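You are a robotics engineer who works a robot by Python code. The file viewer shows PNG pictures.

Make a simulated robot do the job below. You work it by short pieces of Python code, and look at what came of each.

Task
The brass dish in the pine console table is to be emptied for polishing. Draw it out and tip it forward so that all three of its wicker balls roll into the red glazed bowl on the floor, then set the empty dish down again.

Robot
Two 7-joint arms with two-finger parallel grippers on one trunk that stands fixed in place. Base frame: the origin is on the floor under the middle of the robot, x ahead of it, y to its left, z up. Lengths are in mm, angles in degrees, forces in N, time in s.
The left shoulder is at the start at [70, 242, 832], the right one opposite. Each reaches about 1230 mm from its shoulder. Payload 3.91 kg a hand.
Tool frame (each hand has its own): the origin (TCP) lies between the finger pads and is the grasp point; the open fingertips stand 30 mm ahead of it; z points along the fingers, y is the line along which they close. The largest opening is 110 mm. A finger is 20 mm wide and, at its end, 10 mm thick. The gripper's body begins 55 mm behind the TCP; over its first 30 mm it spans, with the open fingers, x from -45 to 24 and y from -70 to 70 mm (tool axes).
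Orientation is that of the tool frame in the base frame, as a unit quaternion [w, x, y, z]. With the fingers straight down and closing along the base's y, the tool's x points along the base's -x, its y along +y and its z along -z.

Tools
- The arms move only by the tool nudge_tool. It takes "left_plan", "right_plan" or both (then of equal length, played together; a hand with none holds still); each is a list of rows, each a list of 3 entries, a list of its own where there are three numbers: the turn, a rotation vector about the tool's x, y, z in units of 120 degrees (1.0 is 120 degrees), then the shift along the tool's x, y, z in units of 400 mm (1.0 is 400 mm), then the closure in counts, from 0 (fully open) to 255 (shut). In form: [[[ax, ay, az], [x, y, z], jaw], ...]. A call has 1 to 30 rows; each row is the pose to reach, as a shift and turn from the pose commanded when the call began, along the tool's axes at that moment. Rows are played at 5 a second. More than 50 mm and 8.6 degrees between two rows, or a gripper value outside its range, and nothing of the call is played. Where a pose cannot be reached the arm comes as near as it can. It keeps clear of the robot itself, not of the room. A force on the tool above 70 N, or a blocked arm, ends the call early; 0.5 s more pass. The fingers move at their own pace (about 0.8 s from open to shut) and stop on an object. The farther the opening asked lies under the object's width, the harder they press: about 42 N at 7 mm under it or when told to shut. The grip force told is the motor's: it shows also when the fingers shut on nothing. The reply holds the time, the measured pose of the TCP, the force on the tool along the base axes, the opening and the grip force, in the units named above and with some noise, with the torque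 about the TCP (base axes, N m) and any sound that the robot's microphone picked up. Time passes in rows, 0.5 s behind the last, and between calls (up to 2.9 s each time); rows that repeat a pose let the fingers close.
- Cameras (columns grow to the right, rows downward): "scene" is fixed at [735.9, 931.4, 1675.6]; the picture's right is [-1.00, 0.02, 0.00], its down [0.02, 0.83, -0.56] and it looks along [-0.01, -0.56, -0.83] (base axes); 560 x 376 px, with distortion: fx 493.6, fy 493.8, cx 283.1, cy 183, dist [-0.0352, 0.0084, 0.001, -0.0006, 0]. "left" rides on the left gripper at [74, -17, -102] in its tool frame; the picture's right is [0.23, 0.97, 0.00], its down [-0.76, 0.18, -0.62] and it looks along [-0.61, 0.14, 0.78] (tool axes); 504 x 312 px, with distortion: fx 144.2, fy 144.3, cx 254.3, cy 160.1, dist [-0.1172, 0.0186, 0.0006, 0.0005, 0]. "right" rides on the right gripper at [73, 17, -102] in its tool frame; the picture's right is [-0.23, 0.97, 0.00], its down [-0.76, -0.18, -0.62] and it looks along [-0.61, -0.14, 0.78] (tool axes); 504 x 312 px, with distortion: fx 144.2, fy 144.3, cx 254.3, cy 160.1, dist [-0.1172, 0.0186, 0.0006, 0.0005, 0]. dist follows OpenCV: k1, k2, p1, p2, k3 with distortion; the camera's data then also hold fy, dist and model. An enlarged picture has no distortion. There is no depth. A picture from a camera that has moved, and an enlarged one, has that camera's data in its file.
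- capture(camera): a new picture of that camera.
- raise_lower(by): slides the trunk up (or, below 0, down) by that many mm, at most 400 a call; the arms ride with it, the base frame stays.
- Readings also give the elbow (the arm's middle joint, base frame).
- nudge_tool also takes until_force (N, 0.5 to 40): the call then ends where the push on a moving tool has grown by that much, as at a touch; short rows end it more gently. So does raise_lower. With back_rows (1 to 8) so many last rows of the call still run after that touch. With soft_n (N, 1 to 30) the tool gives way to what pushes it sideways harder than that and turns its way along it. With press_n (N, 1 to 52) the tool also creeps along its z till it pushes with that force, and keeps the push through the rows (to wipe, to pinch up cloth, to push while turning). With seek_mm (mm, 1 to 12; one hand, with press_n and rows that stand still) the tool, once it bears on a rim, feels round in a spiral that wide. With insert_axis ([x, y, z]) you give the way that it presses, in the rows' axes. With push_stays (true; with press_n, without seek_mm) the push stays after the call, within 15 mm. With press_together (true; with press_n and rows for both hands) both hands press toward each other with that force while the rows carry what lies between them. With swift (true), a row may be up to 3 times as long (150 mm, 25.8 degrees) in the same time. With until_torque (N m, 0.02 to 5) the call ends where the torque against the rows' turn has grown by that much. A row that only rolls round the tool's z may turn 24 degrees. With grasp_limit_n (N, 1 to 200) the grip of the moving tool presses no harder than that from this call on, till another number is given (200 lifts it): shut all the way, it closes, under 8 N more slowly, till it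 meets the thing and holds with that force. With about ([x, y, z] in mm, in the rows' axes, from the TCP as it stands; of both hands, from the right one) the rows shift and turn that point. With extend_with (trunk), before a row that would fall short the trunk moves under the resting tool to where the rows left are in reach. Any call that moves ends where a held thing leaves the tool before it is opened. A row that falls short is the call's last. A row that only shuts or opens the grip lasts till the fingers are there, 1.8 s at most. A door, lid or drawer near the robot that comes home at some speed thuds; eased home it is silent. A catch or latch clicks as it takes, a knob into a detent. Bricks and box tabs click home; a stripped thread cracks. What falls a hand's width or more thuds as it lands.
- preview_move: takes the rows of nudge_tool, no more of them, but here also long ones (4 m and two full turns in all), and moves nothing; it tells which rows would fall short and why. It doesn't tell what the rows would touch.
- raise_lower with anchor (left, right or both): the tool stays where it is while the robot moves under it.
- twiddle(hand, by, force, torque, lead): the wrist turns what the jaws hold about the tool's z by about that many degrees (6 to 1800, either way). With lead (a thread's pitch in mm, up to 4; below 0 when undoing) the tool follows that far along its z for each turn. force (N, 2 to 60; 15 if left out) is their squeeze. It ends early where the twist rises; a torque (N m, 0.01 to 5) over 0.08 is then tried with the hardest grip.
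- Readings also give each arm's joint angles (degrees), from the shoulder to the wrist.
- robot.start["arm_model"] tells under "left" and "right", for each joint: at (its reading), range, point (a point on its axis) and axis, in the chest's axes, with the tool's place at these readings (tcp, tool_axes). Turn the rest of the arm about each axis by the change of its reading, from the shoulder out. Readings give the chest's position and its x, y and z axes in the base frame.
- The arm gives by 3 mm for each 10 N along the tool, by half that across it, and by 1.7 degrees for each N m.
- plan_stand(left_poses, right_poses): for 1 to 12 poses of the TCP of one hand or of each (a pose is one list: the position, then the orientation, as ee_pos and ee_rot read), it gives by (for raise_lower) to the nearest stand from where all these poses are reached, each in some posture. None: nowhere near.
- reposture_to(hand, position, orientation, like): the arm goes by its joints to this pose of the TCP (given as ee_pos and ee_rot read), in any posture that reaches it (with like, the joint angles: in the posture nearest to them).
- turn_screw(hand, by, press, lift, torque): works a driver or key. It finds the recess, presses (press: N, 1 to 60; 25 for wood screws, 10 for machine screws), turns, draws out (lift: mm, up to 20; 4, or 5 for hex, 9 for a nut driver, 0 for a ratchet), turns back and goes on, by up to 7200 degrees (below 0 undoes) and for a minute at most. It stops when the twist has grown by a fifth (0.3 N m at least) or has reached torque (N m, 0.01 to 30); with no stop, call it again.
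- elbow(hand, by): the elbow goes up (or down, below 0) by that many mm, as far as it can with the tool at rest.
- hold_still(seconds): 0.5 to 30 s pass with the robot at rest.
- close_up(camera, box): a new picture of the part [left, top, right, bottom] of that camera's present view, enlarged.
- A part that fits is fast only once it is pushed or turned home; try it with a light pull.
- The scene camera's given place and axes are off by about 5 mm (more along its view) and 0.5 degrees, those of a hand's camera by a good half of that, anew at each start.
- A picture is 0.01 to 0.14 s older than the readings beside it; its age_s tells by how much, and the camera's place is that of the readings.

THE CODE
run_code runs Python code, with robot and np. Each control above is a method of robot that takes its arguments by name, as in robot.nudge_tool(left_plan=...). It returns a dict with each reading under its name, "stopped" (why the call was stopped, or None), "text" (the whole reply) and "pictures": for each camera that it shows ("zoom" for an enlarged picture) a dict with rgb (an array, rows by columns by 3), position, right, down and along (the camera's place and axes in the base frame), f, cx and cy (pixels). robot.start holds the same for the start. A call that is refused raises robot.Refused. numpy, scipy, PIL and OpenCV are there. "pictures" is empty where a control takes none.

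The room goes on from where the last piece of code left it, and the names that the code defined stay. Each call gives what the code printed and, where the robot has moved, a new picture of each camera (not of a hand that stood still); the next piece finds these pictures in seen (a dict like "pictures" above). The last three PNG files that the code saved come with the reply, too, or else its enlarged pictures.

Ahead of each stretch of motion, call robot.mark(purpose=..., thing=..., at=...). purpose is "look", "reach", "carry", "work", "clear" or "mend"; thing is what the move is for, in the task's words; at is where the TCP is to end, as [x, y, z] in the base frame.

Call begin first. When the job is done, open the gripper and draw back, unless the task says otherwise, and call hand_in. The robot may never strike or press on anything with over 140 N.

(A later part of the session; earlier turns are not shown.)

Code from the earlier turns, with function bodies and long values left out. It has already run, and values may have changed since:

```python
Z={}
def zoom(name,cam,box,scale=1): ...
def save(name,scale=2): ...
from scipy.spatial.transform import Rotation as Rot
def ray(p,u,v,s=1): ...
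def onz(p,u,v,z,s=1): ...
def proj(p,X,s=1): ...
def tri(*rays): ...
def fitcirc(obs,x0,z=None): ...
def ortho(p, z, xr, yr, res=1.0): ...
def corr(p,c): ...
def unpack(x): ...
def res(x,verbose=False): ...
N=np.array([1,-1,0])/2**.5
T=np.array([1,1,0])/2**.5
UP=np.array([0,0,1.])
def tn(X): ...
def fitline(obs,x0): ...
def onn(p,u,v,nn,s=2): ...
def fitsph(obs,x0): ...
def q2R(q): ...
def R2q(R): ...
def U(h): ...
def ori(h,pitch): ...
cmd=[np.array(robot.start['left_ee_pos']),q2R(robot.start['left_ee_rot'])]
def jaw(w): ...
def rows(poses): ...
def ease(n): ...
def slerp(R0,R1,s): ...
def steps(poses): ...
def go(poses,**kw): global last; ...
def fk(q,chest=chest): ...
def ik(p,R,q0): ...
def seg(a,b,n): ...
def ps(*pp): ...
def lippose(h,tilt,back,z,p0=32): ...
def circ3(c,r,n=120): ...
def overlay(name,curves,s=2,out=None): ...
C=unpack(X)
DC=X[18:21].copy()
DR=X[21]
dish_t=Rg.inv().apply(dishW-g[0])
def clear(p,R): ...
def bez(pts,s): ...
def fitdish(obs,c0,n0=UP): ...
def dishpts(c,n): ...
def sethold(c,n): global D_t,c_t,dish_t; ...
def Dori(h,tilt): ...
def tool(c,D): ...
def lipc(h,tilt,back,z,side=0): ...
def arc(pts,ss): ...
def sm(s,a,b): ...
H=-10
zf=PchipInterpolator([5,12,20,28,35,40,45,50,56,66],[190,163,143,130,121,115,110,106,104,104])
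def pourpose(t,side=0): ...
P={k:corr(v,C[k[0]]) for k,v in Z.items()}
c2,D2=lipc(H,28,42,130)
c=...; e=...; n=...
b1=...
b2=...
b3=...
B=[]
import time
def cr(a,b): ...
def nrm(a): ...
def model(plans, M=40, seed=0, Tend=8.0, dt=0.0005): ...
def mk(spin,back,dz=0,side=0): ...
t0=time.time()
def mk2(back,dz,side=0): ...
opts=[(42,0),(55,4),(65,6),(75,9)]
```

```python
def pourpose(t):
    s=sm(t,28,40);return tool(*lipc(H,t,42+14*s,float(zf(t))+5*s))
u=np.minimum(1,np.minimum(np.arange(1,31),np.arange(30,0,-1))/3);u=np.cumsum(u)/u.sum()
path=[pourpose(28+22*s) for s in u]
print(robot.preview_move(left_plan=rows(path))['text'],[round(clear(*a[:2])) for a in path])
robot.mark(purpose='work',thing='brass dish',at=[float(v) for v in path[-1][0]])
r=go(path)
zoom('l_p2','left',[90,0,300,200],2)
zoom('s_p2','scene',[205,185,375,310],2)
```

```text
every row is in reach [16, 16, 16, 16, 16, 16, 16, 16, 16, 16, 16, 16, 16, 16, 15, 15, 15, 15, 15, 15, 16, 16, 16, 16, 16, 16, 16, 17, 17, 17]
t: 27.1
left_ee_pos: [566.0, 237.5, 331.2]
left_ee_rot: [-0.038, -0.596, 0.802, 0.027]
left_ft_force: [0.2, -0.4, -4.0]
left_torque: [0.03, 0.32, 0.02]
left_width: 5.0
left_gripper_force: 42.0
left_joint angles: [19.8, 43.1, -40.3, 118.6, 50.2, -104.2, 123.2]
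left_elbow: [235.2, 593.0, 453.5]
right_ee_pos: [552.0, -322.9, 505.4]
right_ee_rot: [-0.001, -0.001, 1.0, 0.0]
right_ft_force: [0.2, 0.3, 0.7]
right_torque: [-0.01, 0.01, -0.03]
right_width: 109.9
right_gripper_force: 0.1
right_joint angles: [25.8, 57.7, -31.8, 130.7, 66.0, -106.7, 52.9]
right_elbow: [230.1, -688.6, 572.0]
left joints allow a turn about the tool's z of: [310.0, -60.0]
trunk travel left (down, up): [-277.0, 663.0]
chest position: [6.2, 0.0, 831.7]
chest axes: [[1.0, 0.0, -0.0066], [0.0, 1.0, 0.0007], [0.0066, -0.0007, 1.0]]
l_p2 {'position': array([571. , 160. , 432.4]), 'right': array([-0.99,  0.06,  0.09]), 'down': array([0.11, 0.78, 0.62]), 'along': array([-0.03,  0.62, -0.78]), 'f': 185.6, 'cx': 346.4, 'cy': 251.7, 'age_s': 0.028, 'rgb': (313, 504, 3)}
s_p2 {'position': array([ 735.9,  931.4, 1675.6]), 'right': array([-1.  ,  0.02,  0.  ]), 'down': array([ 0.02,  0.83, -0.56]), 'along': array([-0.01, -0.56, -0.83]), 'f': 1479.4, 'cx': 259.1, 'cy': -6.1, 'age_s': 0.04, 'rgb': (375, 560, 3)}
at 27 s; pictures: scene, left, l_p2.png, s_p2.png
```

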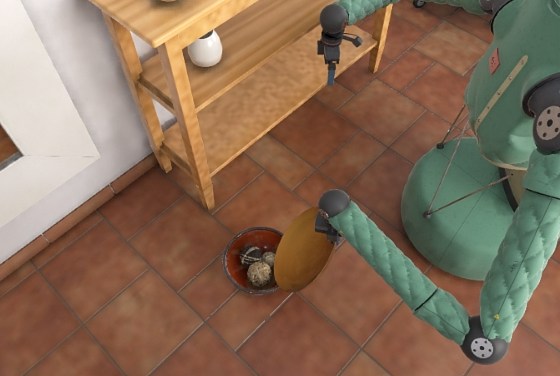

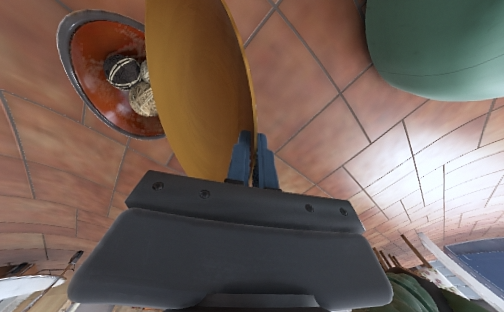

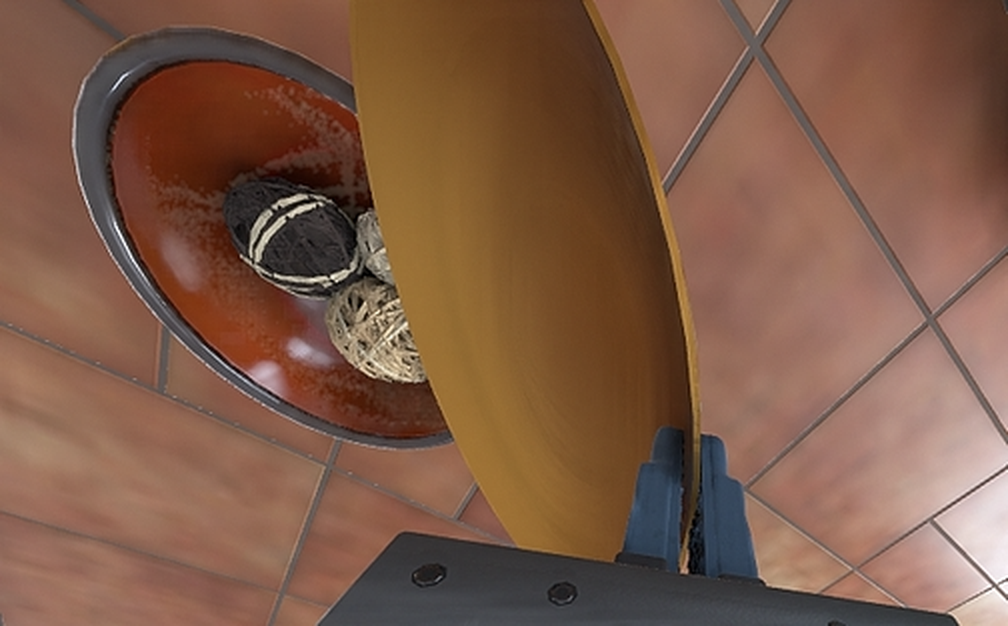

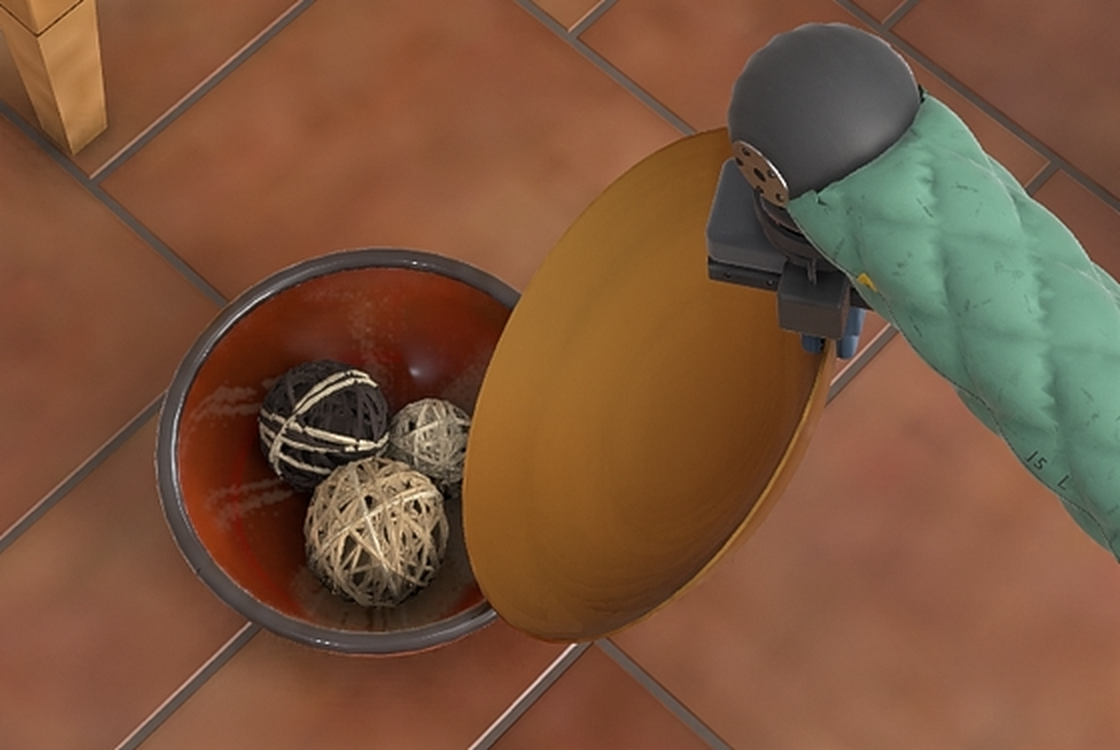

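```python
c0=cmd[0]+cmd[1].apply(c_t);print(tn(c0))
ss=ease(26);cs=arc([c0,N*400+T*450+UP*310,N*540+T*352+UP*285,DC+UP*15],ss)
path=[tool(cc,Dori(H+(-40-H)*sm(i/26,0.1,0.75),50*(1-sm(i/26,0.02,0.62)))) for i,cc in enumerate(cs,1)]
print(steps(path),robot.preview_move(left_plan=rows(path))['text'])
legd=[];shd=[]
for p,R,j in path:
    W=p+R.apply(dish_t);legd.append(np.min(np.hypot(W@N-748,W@T-622)));m=W@N>755;shd.append(W[m,2].min()-197 if m.any() else 999)
cl=[round(clear(*a[:2])) for a in path]
rh=min(np.linalg.norm(p+R.apply(v)-[552,-323,500]) for p,R,j in path for v in ([0,0,-190],[74,-17,-102],[0,-70,-60]))
print(min(legd),np.round(shd),cl,rh)
assert min(legd)>60 and min(shd)>12 and min(cl)>=14 and steps(path)[0]<50 and steps(path)[1]<8.6
robot.mark(purpose='carry',thing='brass dish',at=[float(v) for v in tool(DC,Dori(-40,0))[0]])
r=go(path)
zoom('l_b','left',[120,0,300,200],2)
zoom('s_b','scene',[195,75,325,160],2)
```

```text
[306.24 619.67 225.91]
(np.float64(38.92097419984414), np.float64(5.372627739930096)) every row is in reach
112.64743158229722 [999. 999. 999. 999. 999. 999. 999. 999. 999. 999. 999. 999. 999. 999.  59.  34.  31.  28.  25.  23.  20.  18.  17.  16.  15.  15.] [18, 22, 28, 36, 46, 57, 72, 87, 105, 122, 139, 155, 170, 184, 200, 216, 233, 250, 266, 282, 297, 310, 320, 328, 333, 335] 190.10625216376553
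t: 32.8
left_ee_pos: [767.2, -286.9, 251.9]
left_ee_rot: [0.171, -0.341, 0.862, -0.335]
left_ft_force: [0.6, 0.9, -3.5]
left_torque: [0.35, 0.44, -0.01]
left_width: 5.0
left_gripper_force: 41.5
left_joint angles: [35.8, 2.0, -63.9, 77.1, 15.4, -50.7, 109.3]
left_elbow: [399.1, 230.2, 405.8]
right_ee_pos: [551.9, -323.1, 505.1]
right_ee_rot: [-0.001, -0.001, 1.0, 0.001]
right_ft_force: [0.1, -0.2, 0.5]
right_torque: [-0.01, -0.05, -0.03]
right_width: 109.9
right_gripper_force: 0.0
right_joint angles: [25.9, 57.5, -31.9, 130.9, 65.9, -107.0, 53.2]
right_elbow: [234.9, -690.8, 569.9]
left joints allow a turn about the tool's z of: [360.0, -60.0]
trunk travel left (down, up): [-277.0, 663.0]
chest position: [6.7, -3.0, 831.2]
chest axes: [[1.0, 0.0, -0.0079], [0.0001, 1.0, 0.0042], [0.0079, -0.0042, 1.0]]
l_b {'position': array([ 669.4, -300.7,  330.9]), 'right': array([-0.62,  0.37, -0.69]), 'down': array([0.13, 0.92, 0.37]), 'along': array([ 0.77,  0.14, -0.62]), 'f': 186.1, 'cx': 323.9, 'cy': 254.5, 'age_s': 0.041, 'rgb': (313, 504, 3)}
s_b {'position': array([ 735.9,  931.4, 1675.6]), 'right': array([-1.  ,  0.02,  0.  ]), 'down': array([ 0.02,  0.83, -0.56]), 'along': array([-0.01, -0.56, -0.83]), 'f': 2120.0, 'cx': 379.3, 'cy': 469.8, 'age_s': 0.02, 'rgb': (375, 560, 3)}
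at 33 s; pictures: scene, left, l_b.png, s_b.png
```

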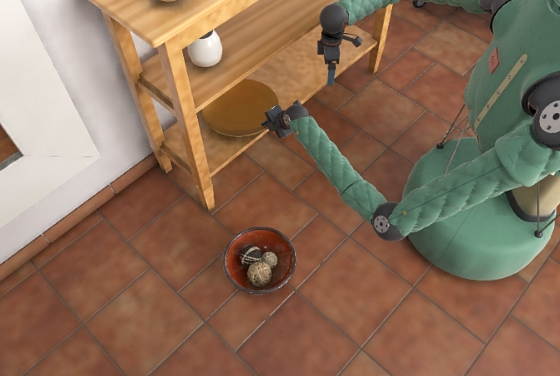

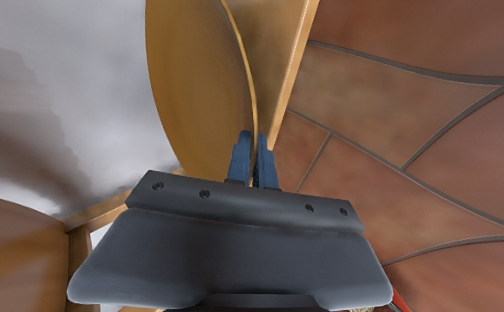

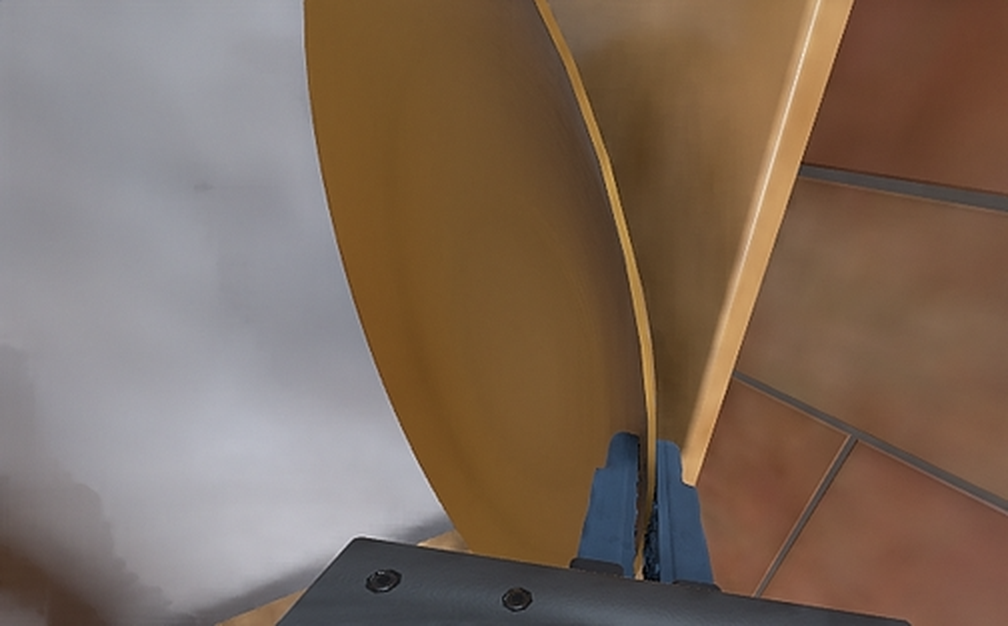

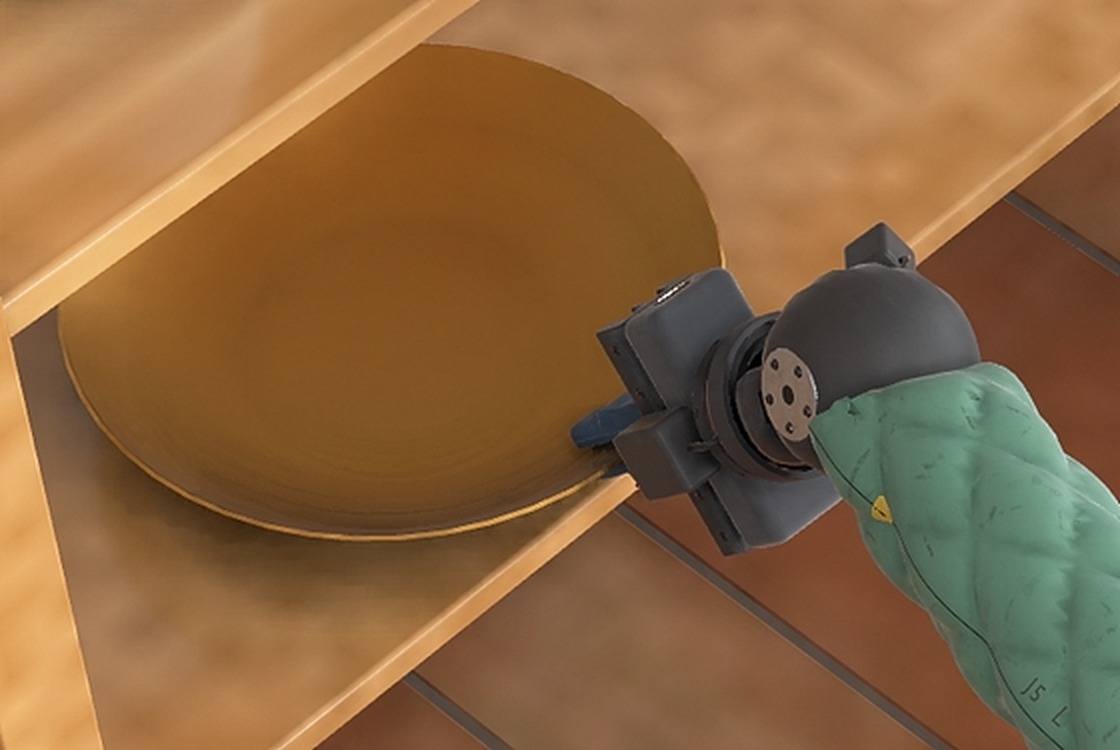

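```python
path=[(cmd[0]-UP*d,cmd[1],255) for d in (3,7,10,12,14,15.5,17,18.5)]
r=go(path,until_force=3)
```

```text
t: 34.8
left_ee_pos: [768.1, -285.8, 238.1]
left_ee_rot: [0.173, -0.34, 0.861, -0.338]
left_ft_force: [-0.2, -0.7, -2.3]
left_torque: [0.25, 0.35, -0.03]
left_width: 5.0
left_gripper_force: 42.2
left_joint angles: [35.1, 1.6, -63.8, 75.8, 14.5, -49.2, 108.9]
left_elbow: [397.2, 223.8, 395.9]
right_ee_pos: [552.0, -323.1, 504.9]
right_ee_rot: [-0.001, -0.001, 1.0, 0.001]
right_ft_force: [0.2, 0.4, 0.8]
right_torque: [0.01, -0.02, -0.02]
right_width: 109.9
right_gripper_force: 0.1
right_joint angles: [25.9, 57.5, -31.9, 130.9, 65.9, -107.0, 53.1]
right_elbow: [234.9, -690.8, 569.9]
left joints allow a turn about the tool's z of: [360.0, -50.0]
trunk travel left (down, up): [-277.0, 663.0]
chest position: [6.5, -3.0, 831.2]
chest axes: [[1.0, 0.0, -0.0077], [0.0, 1.0, 0.0042], [0.0077, -0.0042, 1.0]]
stopped in row 8 (left hand): the force on the tool changed by as much as was asked; the commanded pose now lies on the row's line, as far along as the tool got
at 35 s; pictures: scene, left
```

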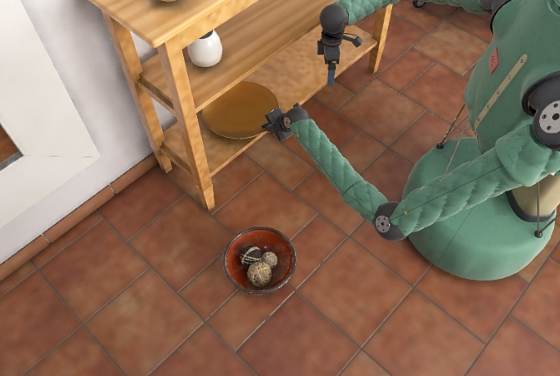

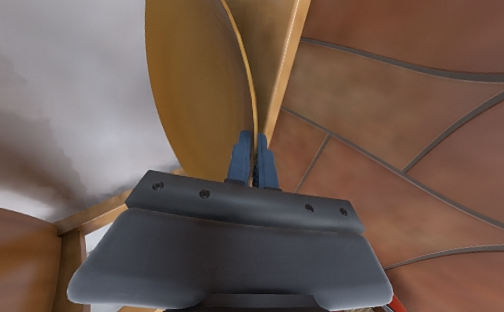

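```python
zt=cmd[1].apply([0,0,1]);p0=cmd[0]-UP*1.5;end=p0-N*140+T*30+UP*85
robot.mark(purpose='clear',thing='brass dish',at=[float(v) for v in end])
path=[(p0,cmd[1],255),(p0,cmd[1],jaw(34))]+[(p,cmd[1],jaw(34+76*sm(s,0.42,0.9))) for p,s in zip(arc([p0,p0-zt*100,end],ease(12)),ease(12))]
print(steps(path))
r=go(path)
zoom('s_e1','scene',[180,60,300,150],2)
zoom('s_e2','scene',[200,210,320,305],2)
overlay('s_e1',[(circ3(DC,DR),(0,255,0))])
```

```text
(np.float64(22.09030475320561), np.float64(0.0))
t: 38.2
left_ee_pos: [689.9, -165.7, 322.2]
left_ee_rot: [0.173, -0.34, 0.861, -0.336]
left_ft_force: [-0.1, 0.5, -0.6]
left_torque: [0.0, -0.04, 0.03]
left_width: 108.0
left_gripper_force: 0.1
left_joint angles: [30.8, 16.1, -61.5, 102.3, 16.3, -61.2, 110.8]
left_elbow: [359.7, 363.7, 387.6]
right_ee_pos: [552.0, -323.1, 505.1]
right_ee_rot: [-0.001, -0.001, 1.0, 0.001]
right_ft_force: [0.0, 0.4, 0.3]
right_torque: [-0.01, -0.01, 0.0]
right_width: 109.9
right_gripper_force: 0.1
right_joint angles: [25.9, 57.6, -31.9, 130.8, 65.9, -106.9, 53.1]
right_elbow: [234.9, -690.8, 569.9]
left joints allow a turn about the tool's z of: [360.0, -90.0]
trunk travel left (down, up): [-277.0, 663.0]
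chest position: [6.3, -3.0, 831.9]
chest axes: [[1.0, 0.0, -0.007], [0.0, 1.0, 0.003], [0.007, -0.003, 1.0]]
s_e1 {'position': array([ 735.9,  931.4, 1675.6]), 'right': array([-1.  ,  0.02,  0.  ]), 'down': array([ 0.02,  0.83, -0.56]), 'along': array([-0.01, -0.56, -0.83]), 'f': 2047.3, 'cx': 459.3, 'cy': 512.2, 'age_s': 0.05, 'rgb': (375, 560, 3)}
s_e2 {'position': array([ 735.9,  931.4, 1675.6]), 'right': array([-1.  ,  0.02,  0.  ]), 'down': array([ 0.02,  0.83, -0.56]), 'along': array([-0.01, -0.56, -0.83]), 'f': 1946.5, 'cx': 371.2, 'cy': -106.5, 'age_s': 0.05, 'rgb': (375, 560, 3)}
at 38 s; pictures: scene, left, s_e1.png, s_e2.png, s_e1_ov.png
```

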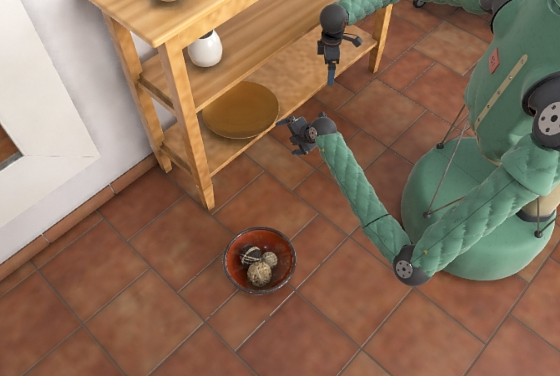

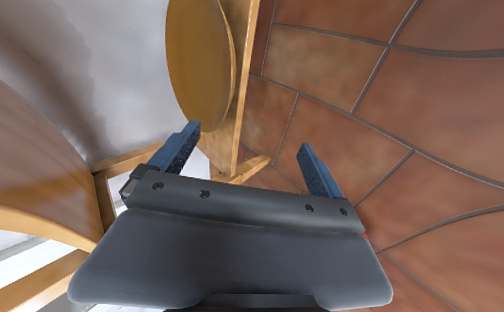

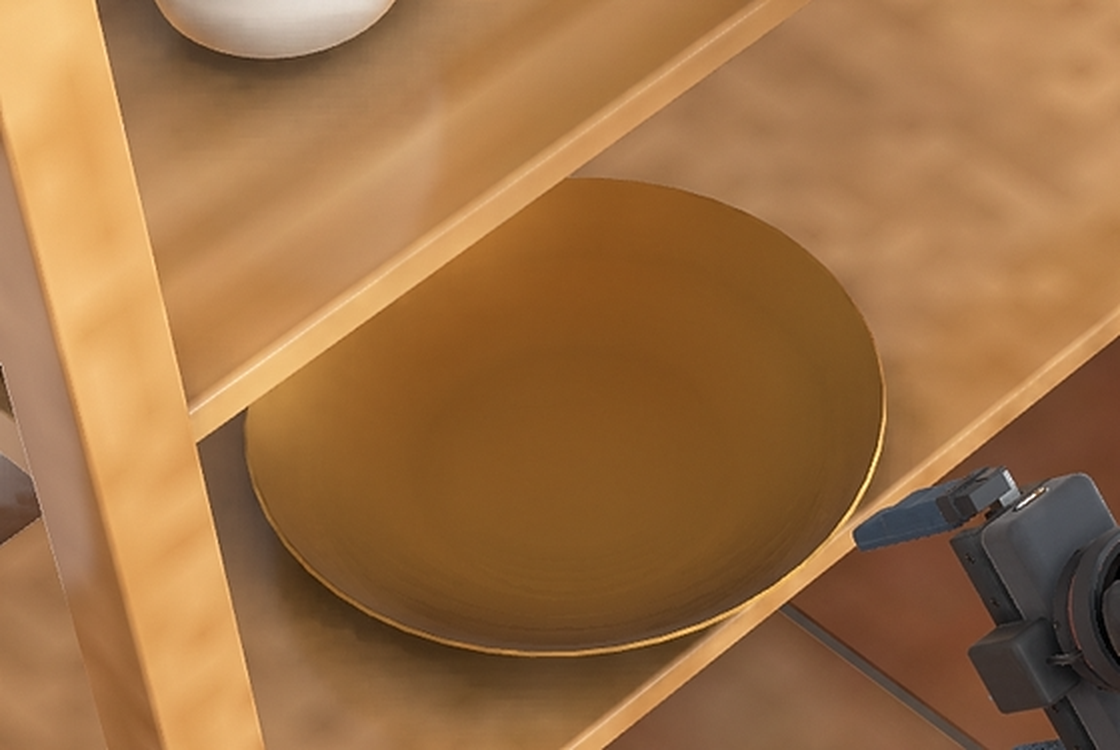

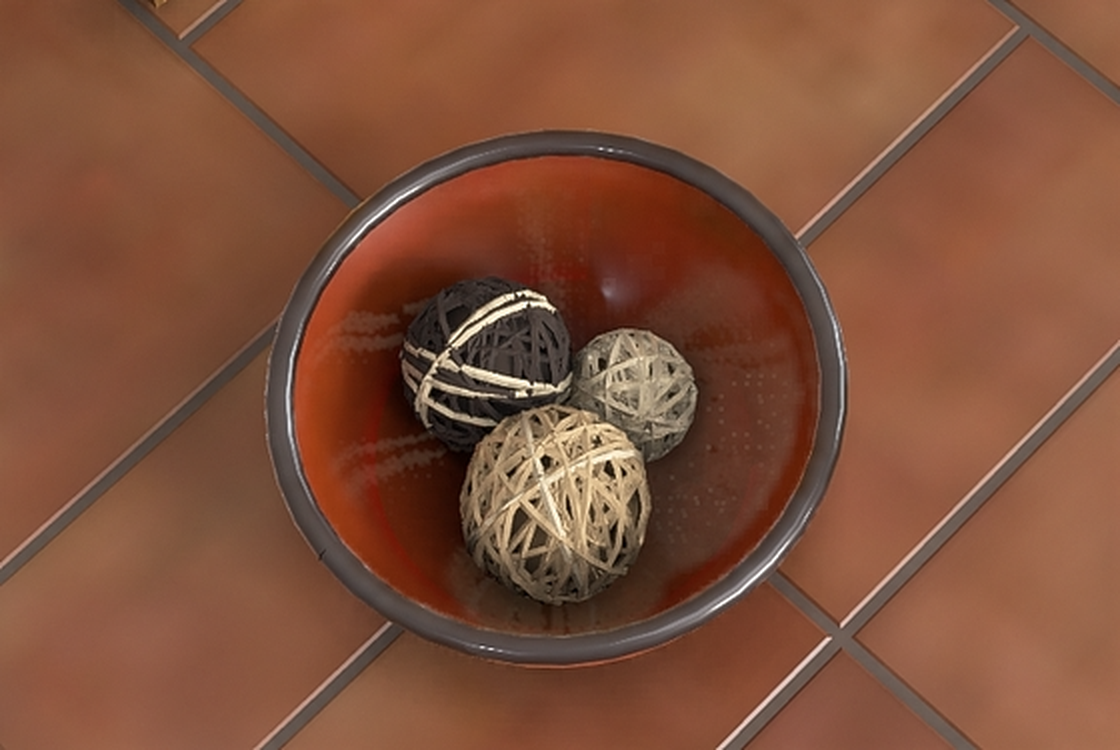

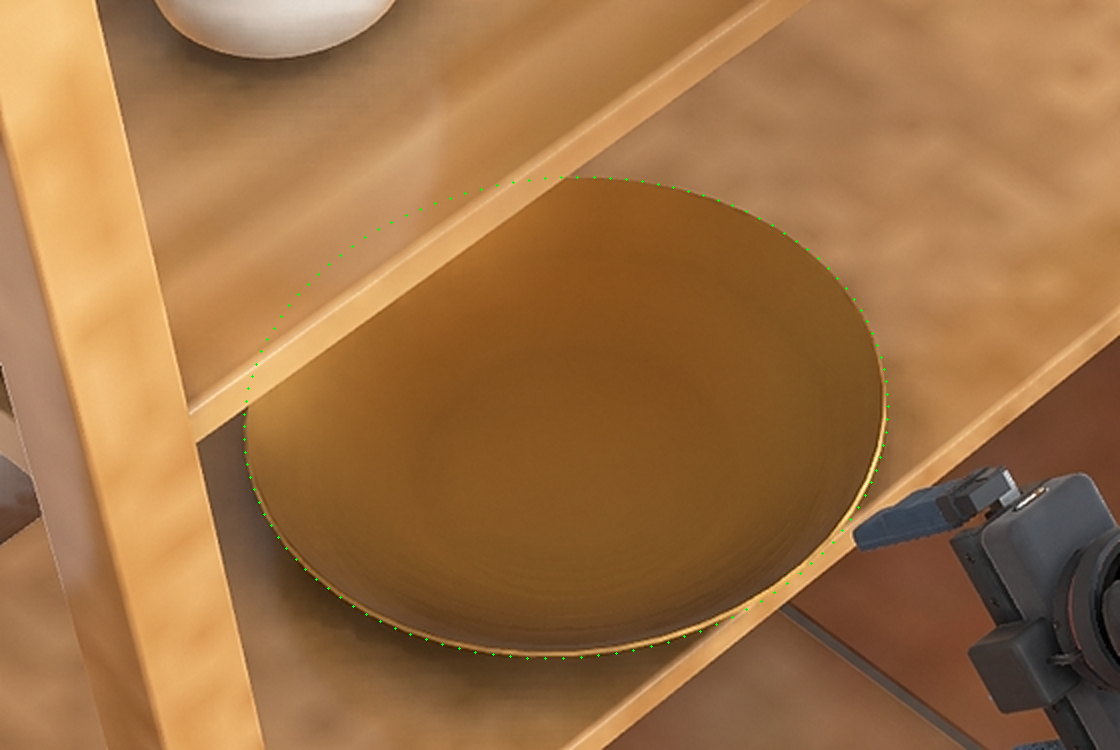

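Request:
hand_in()

```text
Handed in.
```

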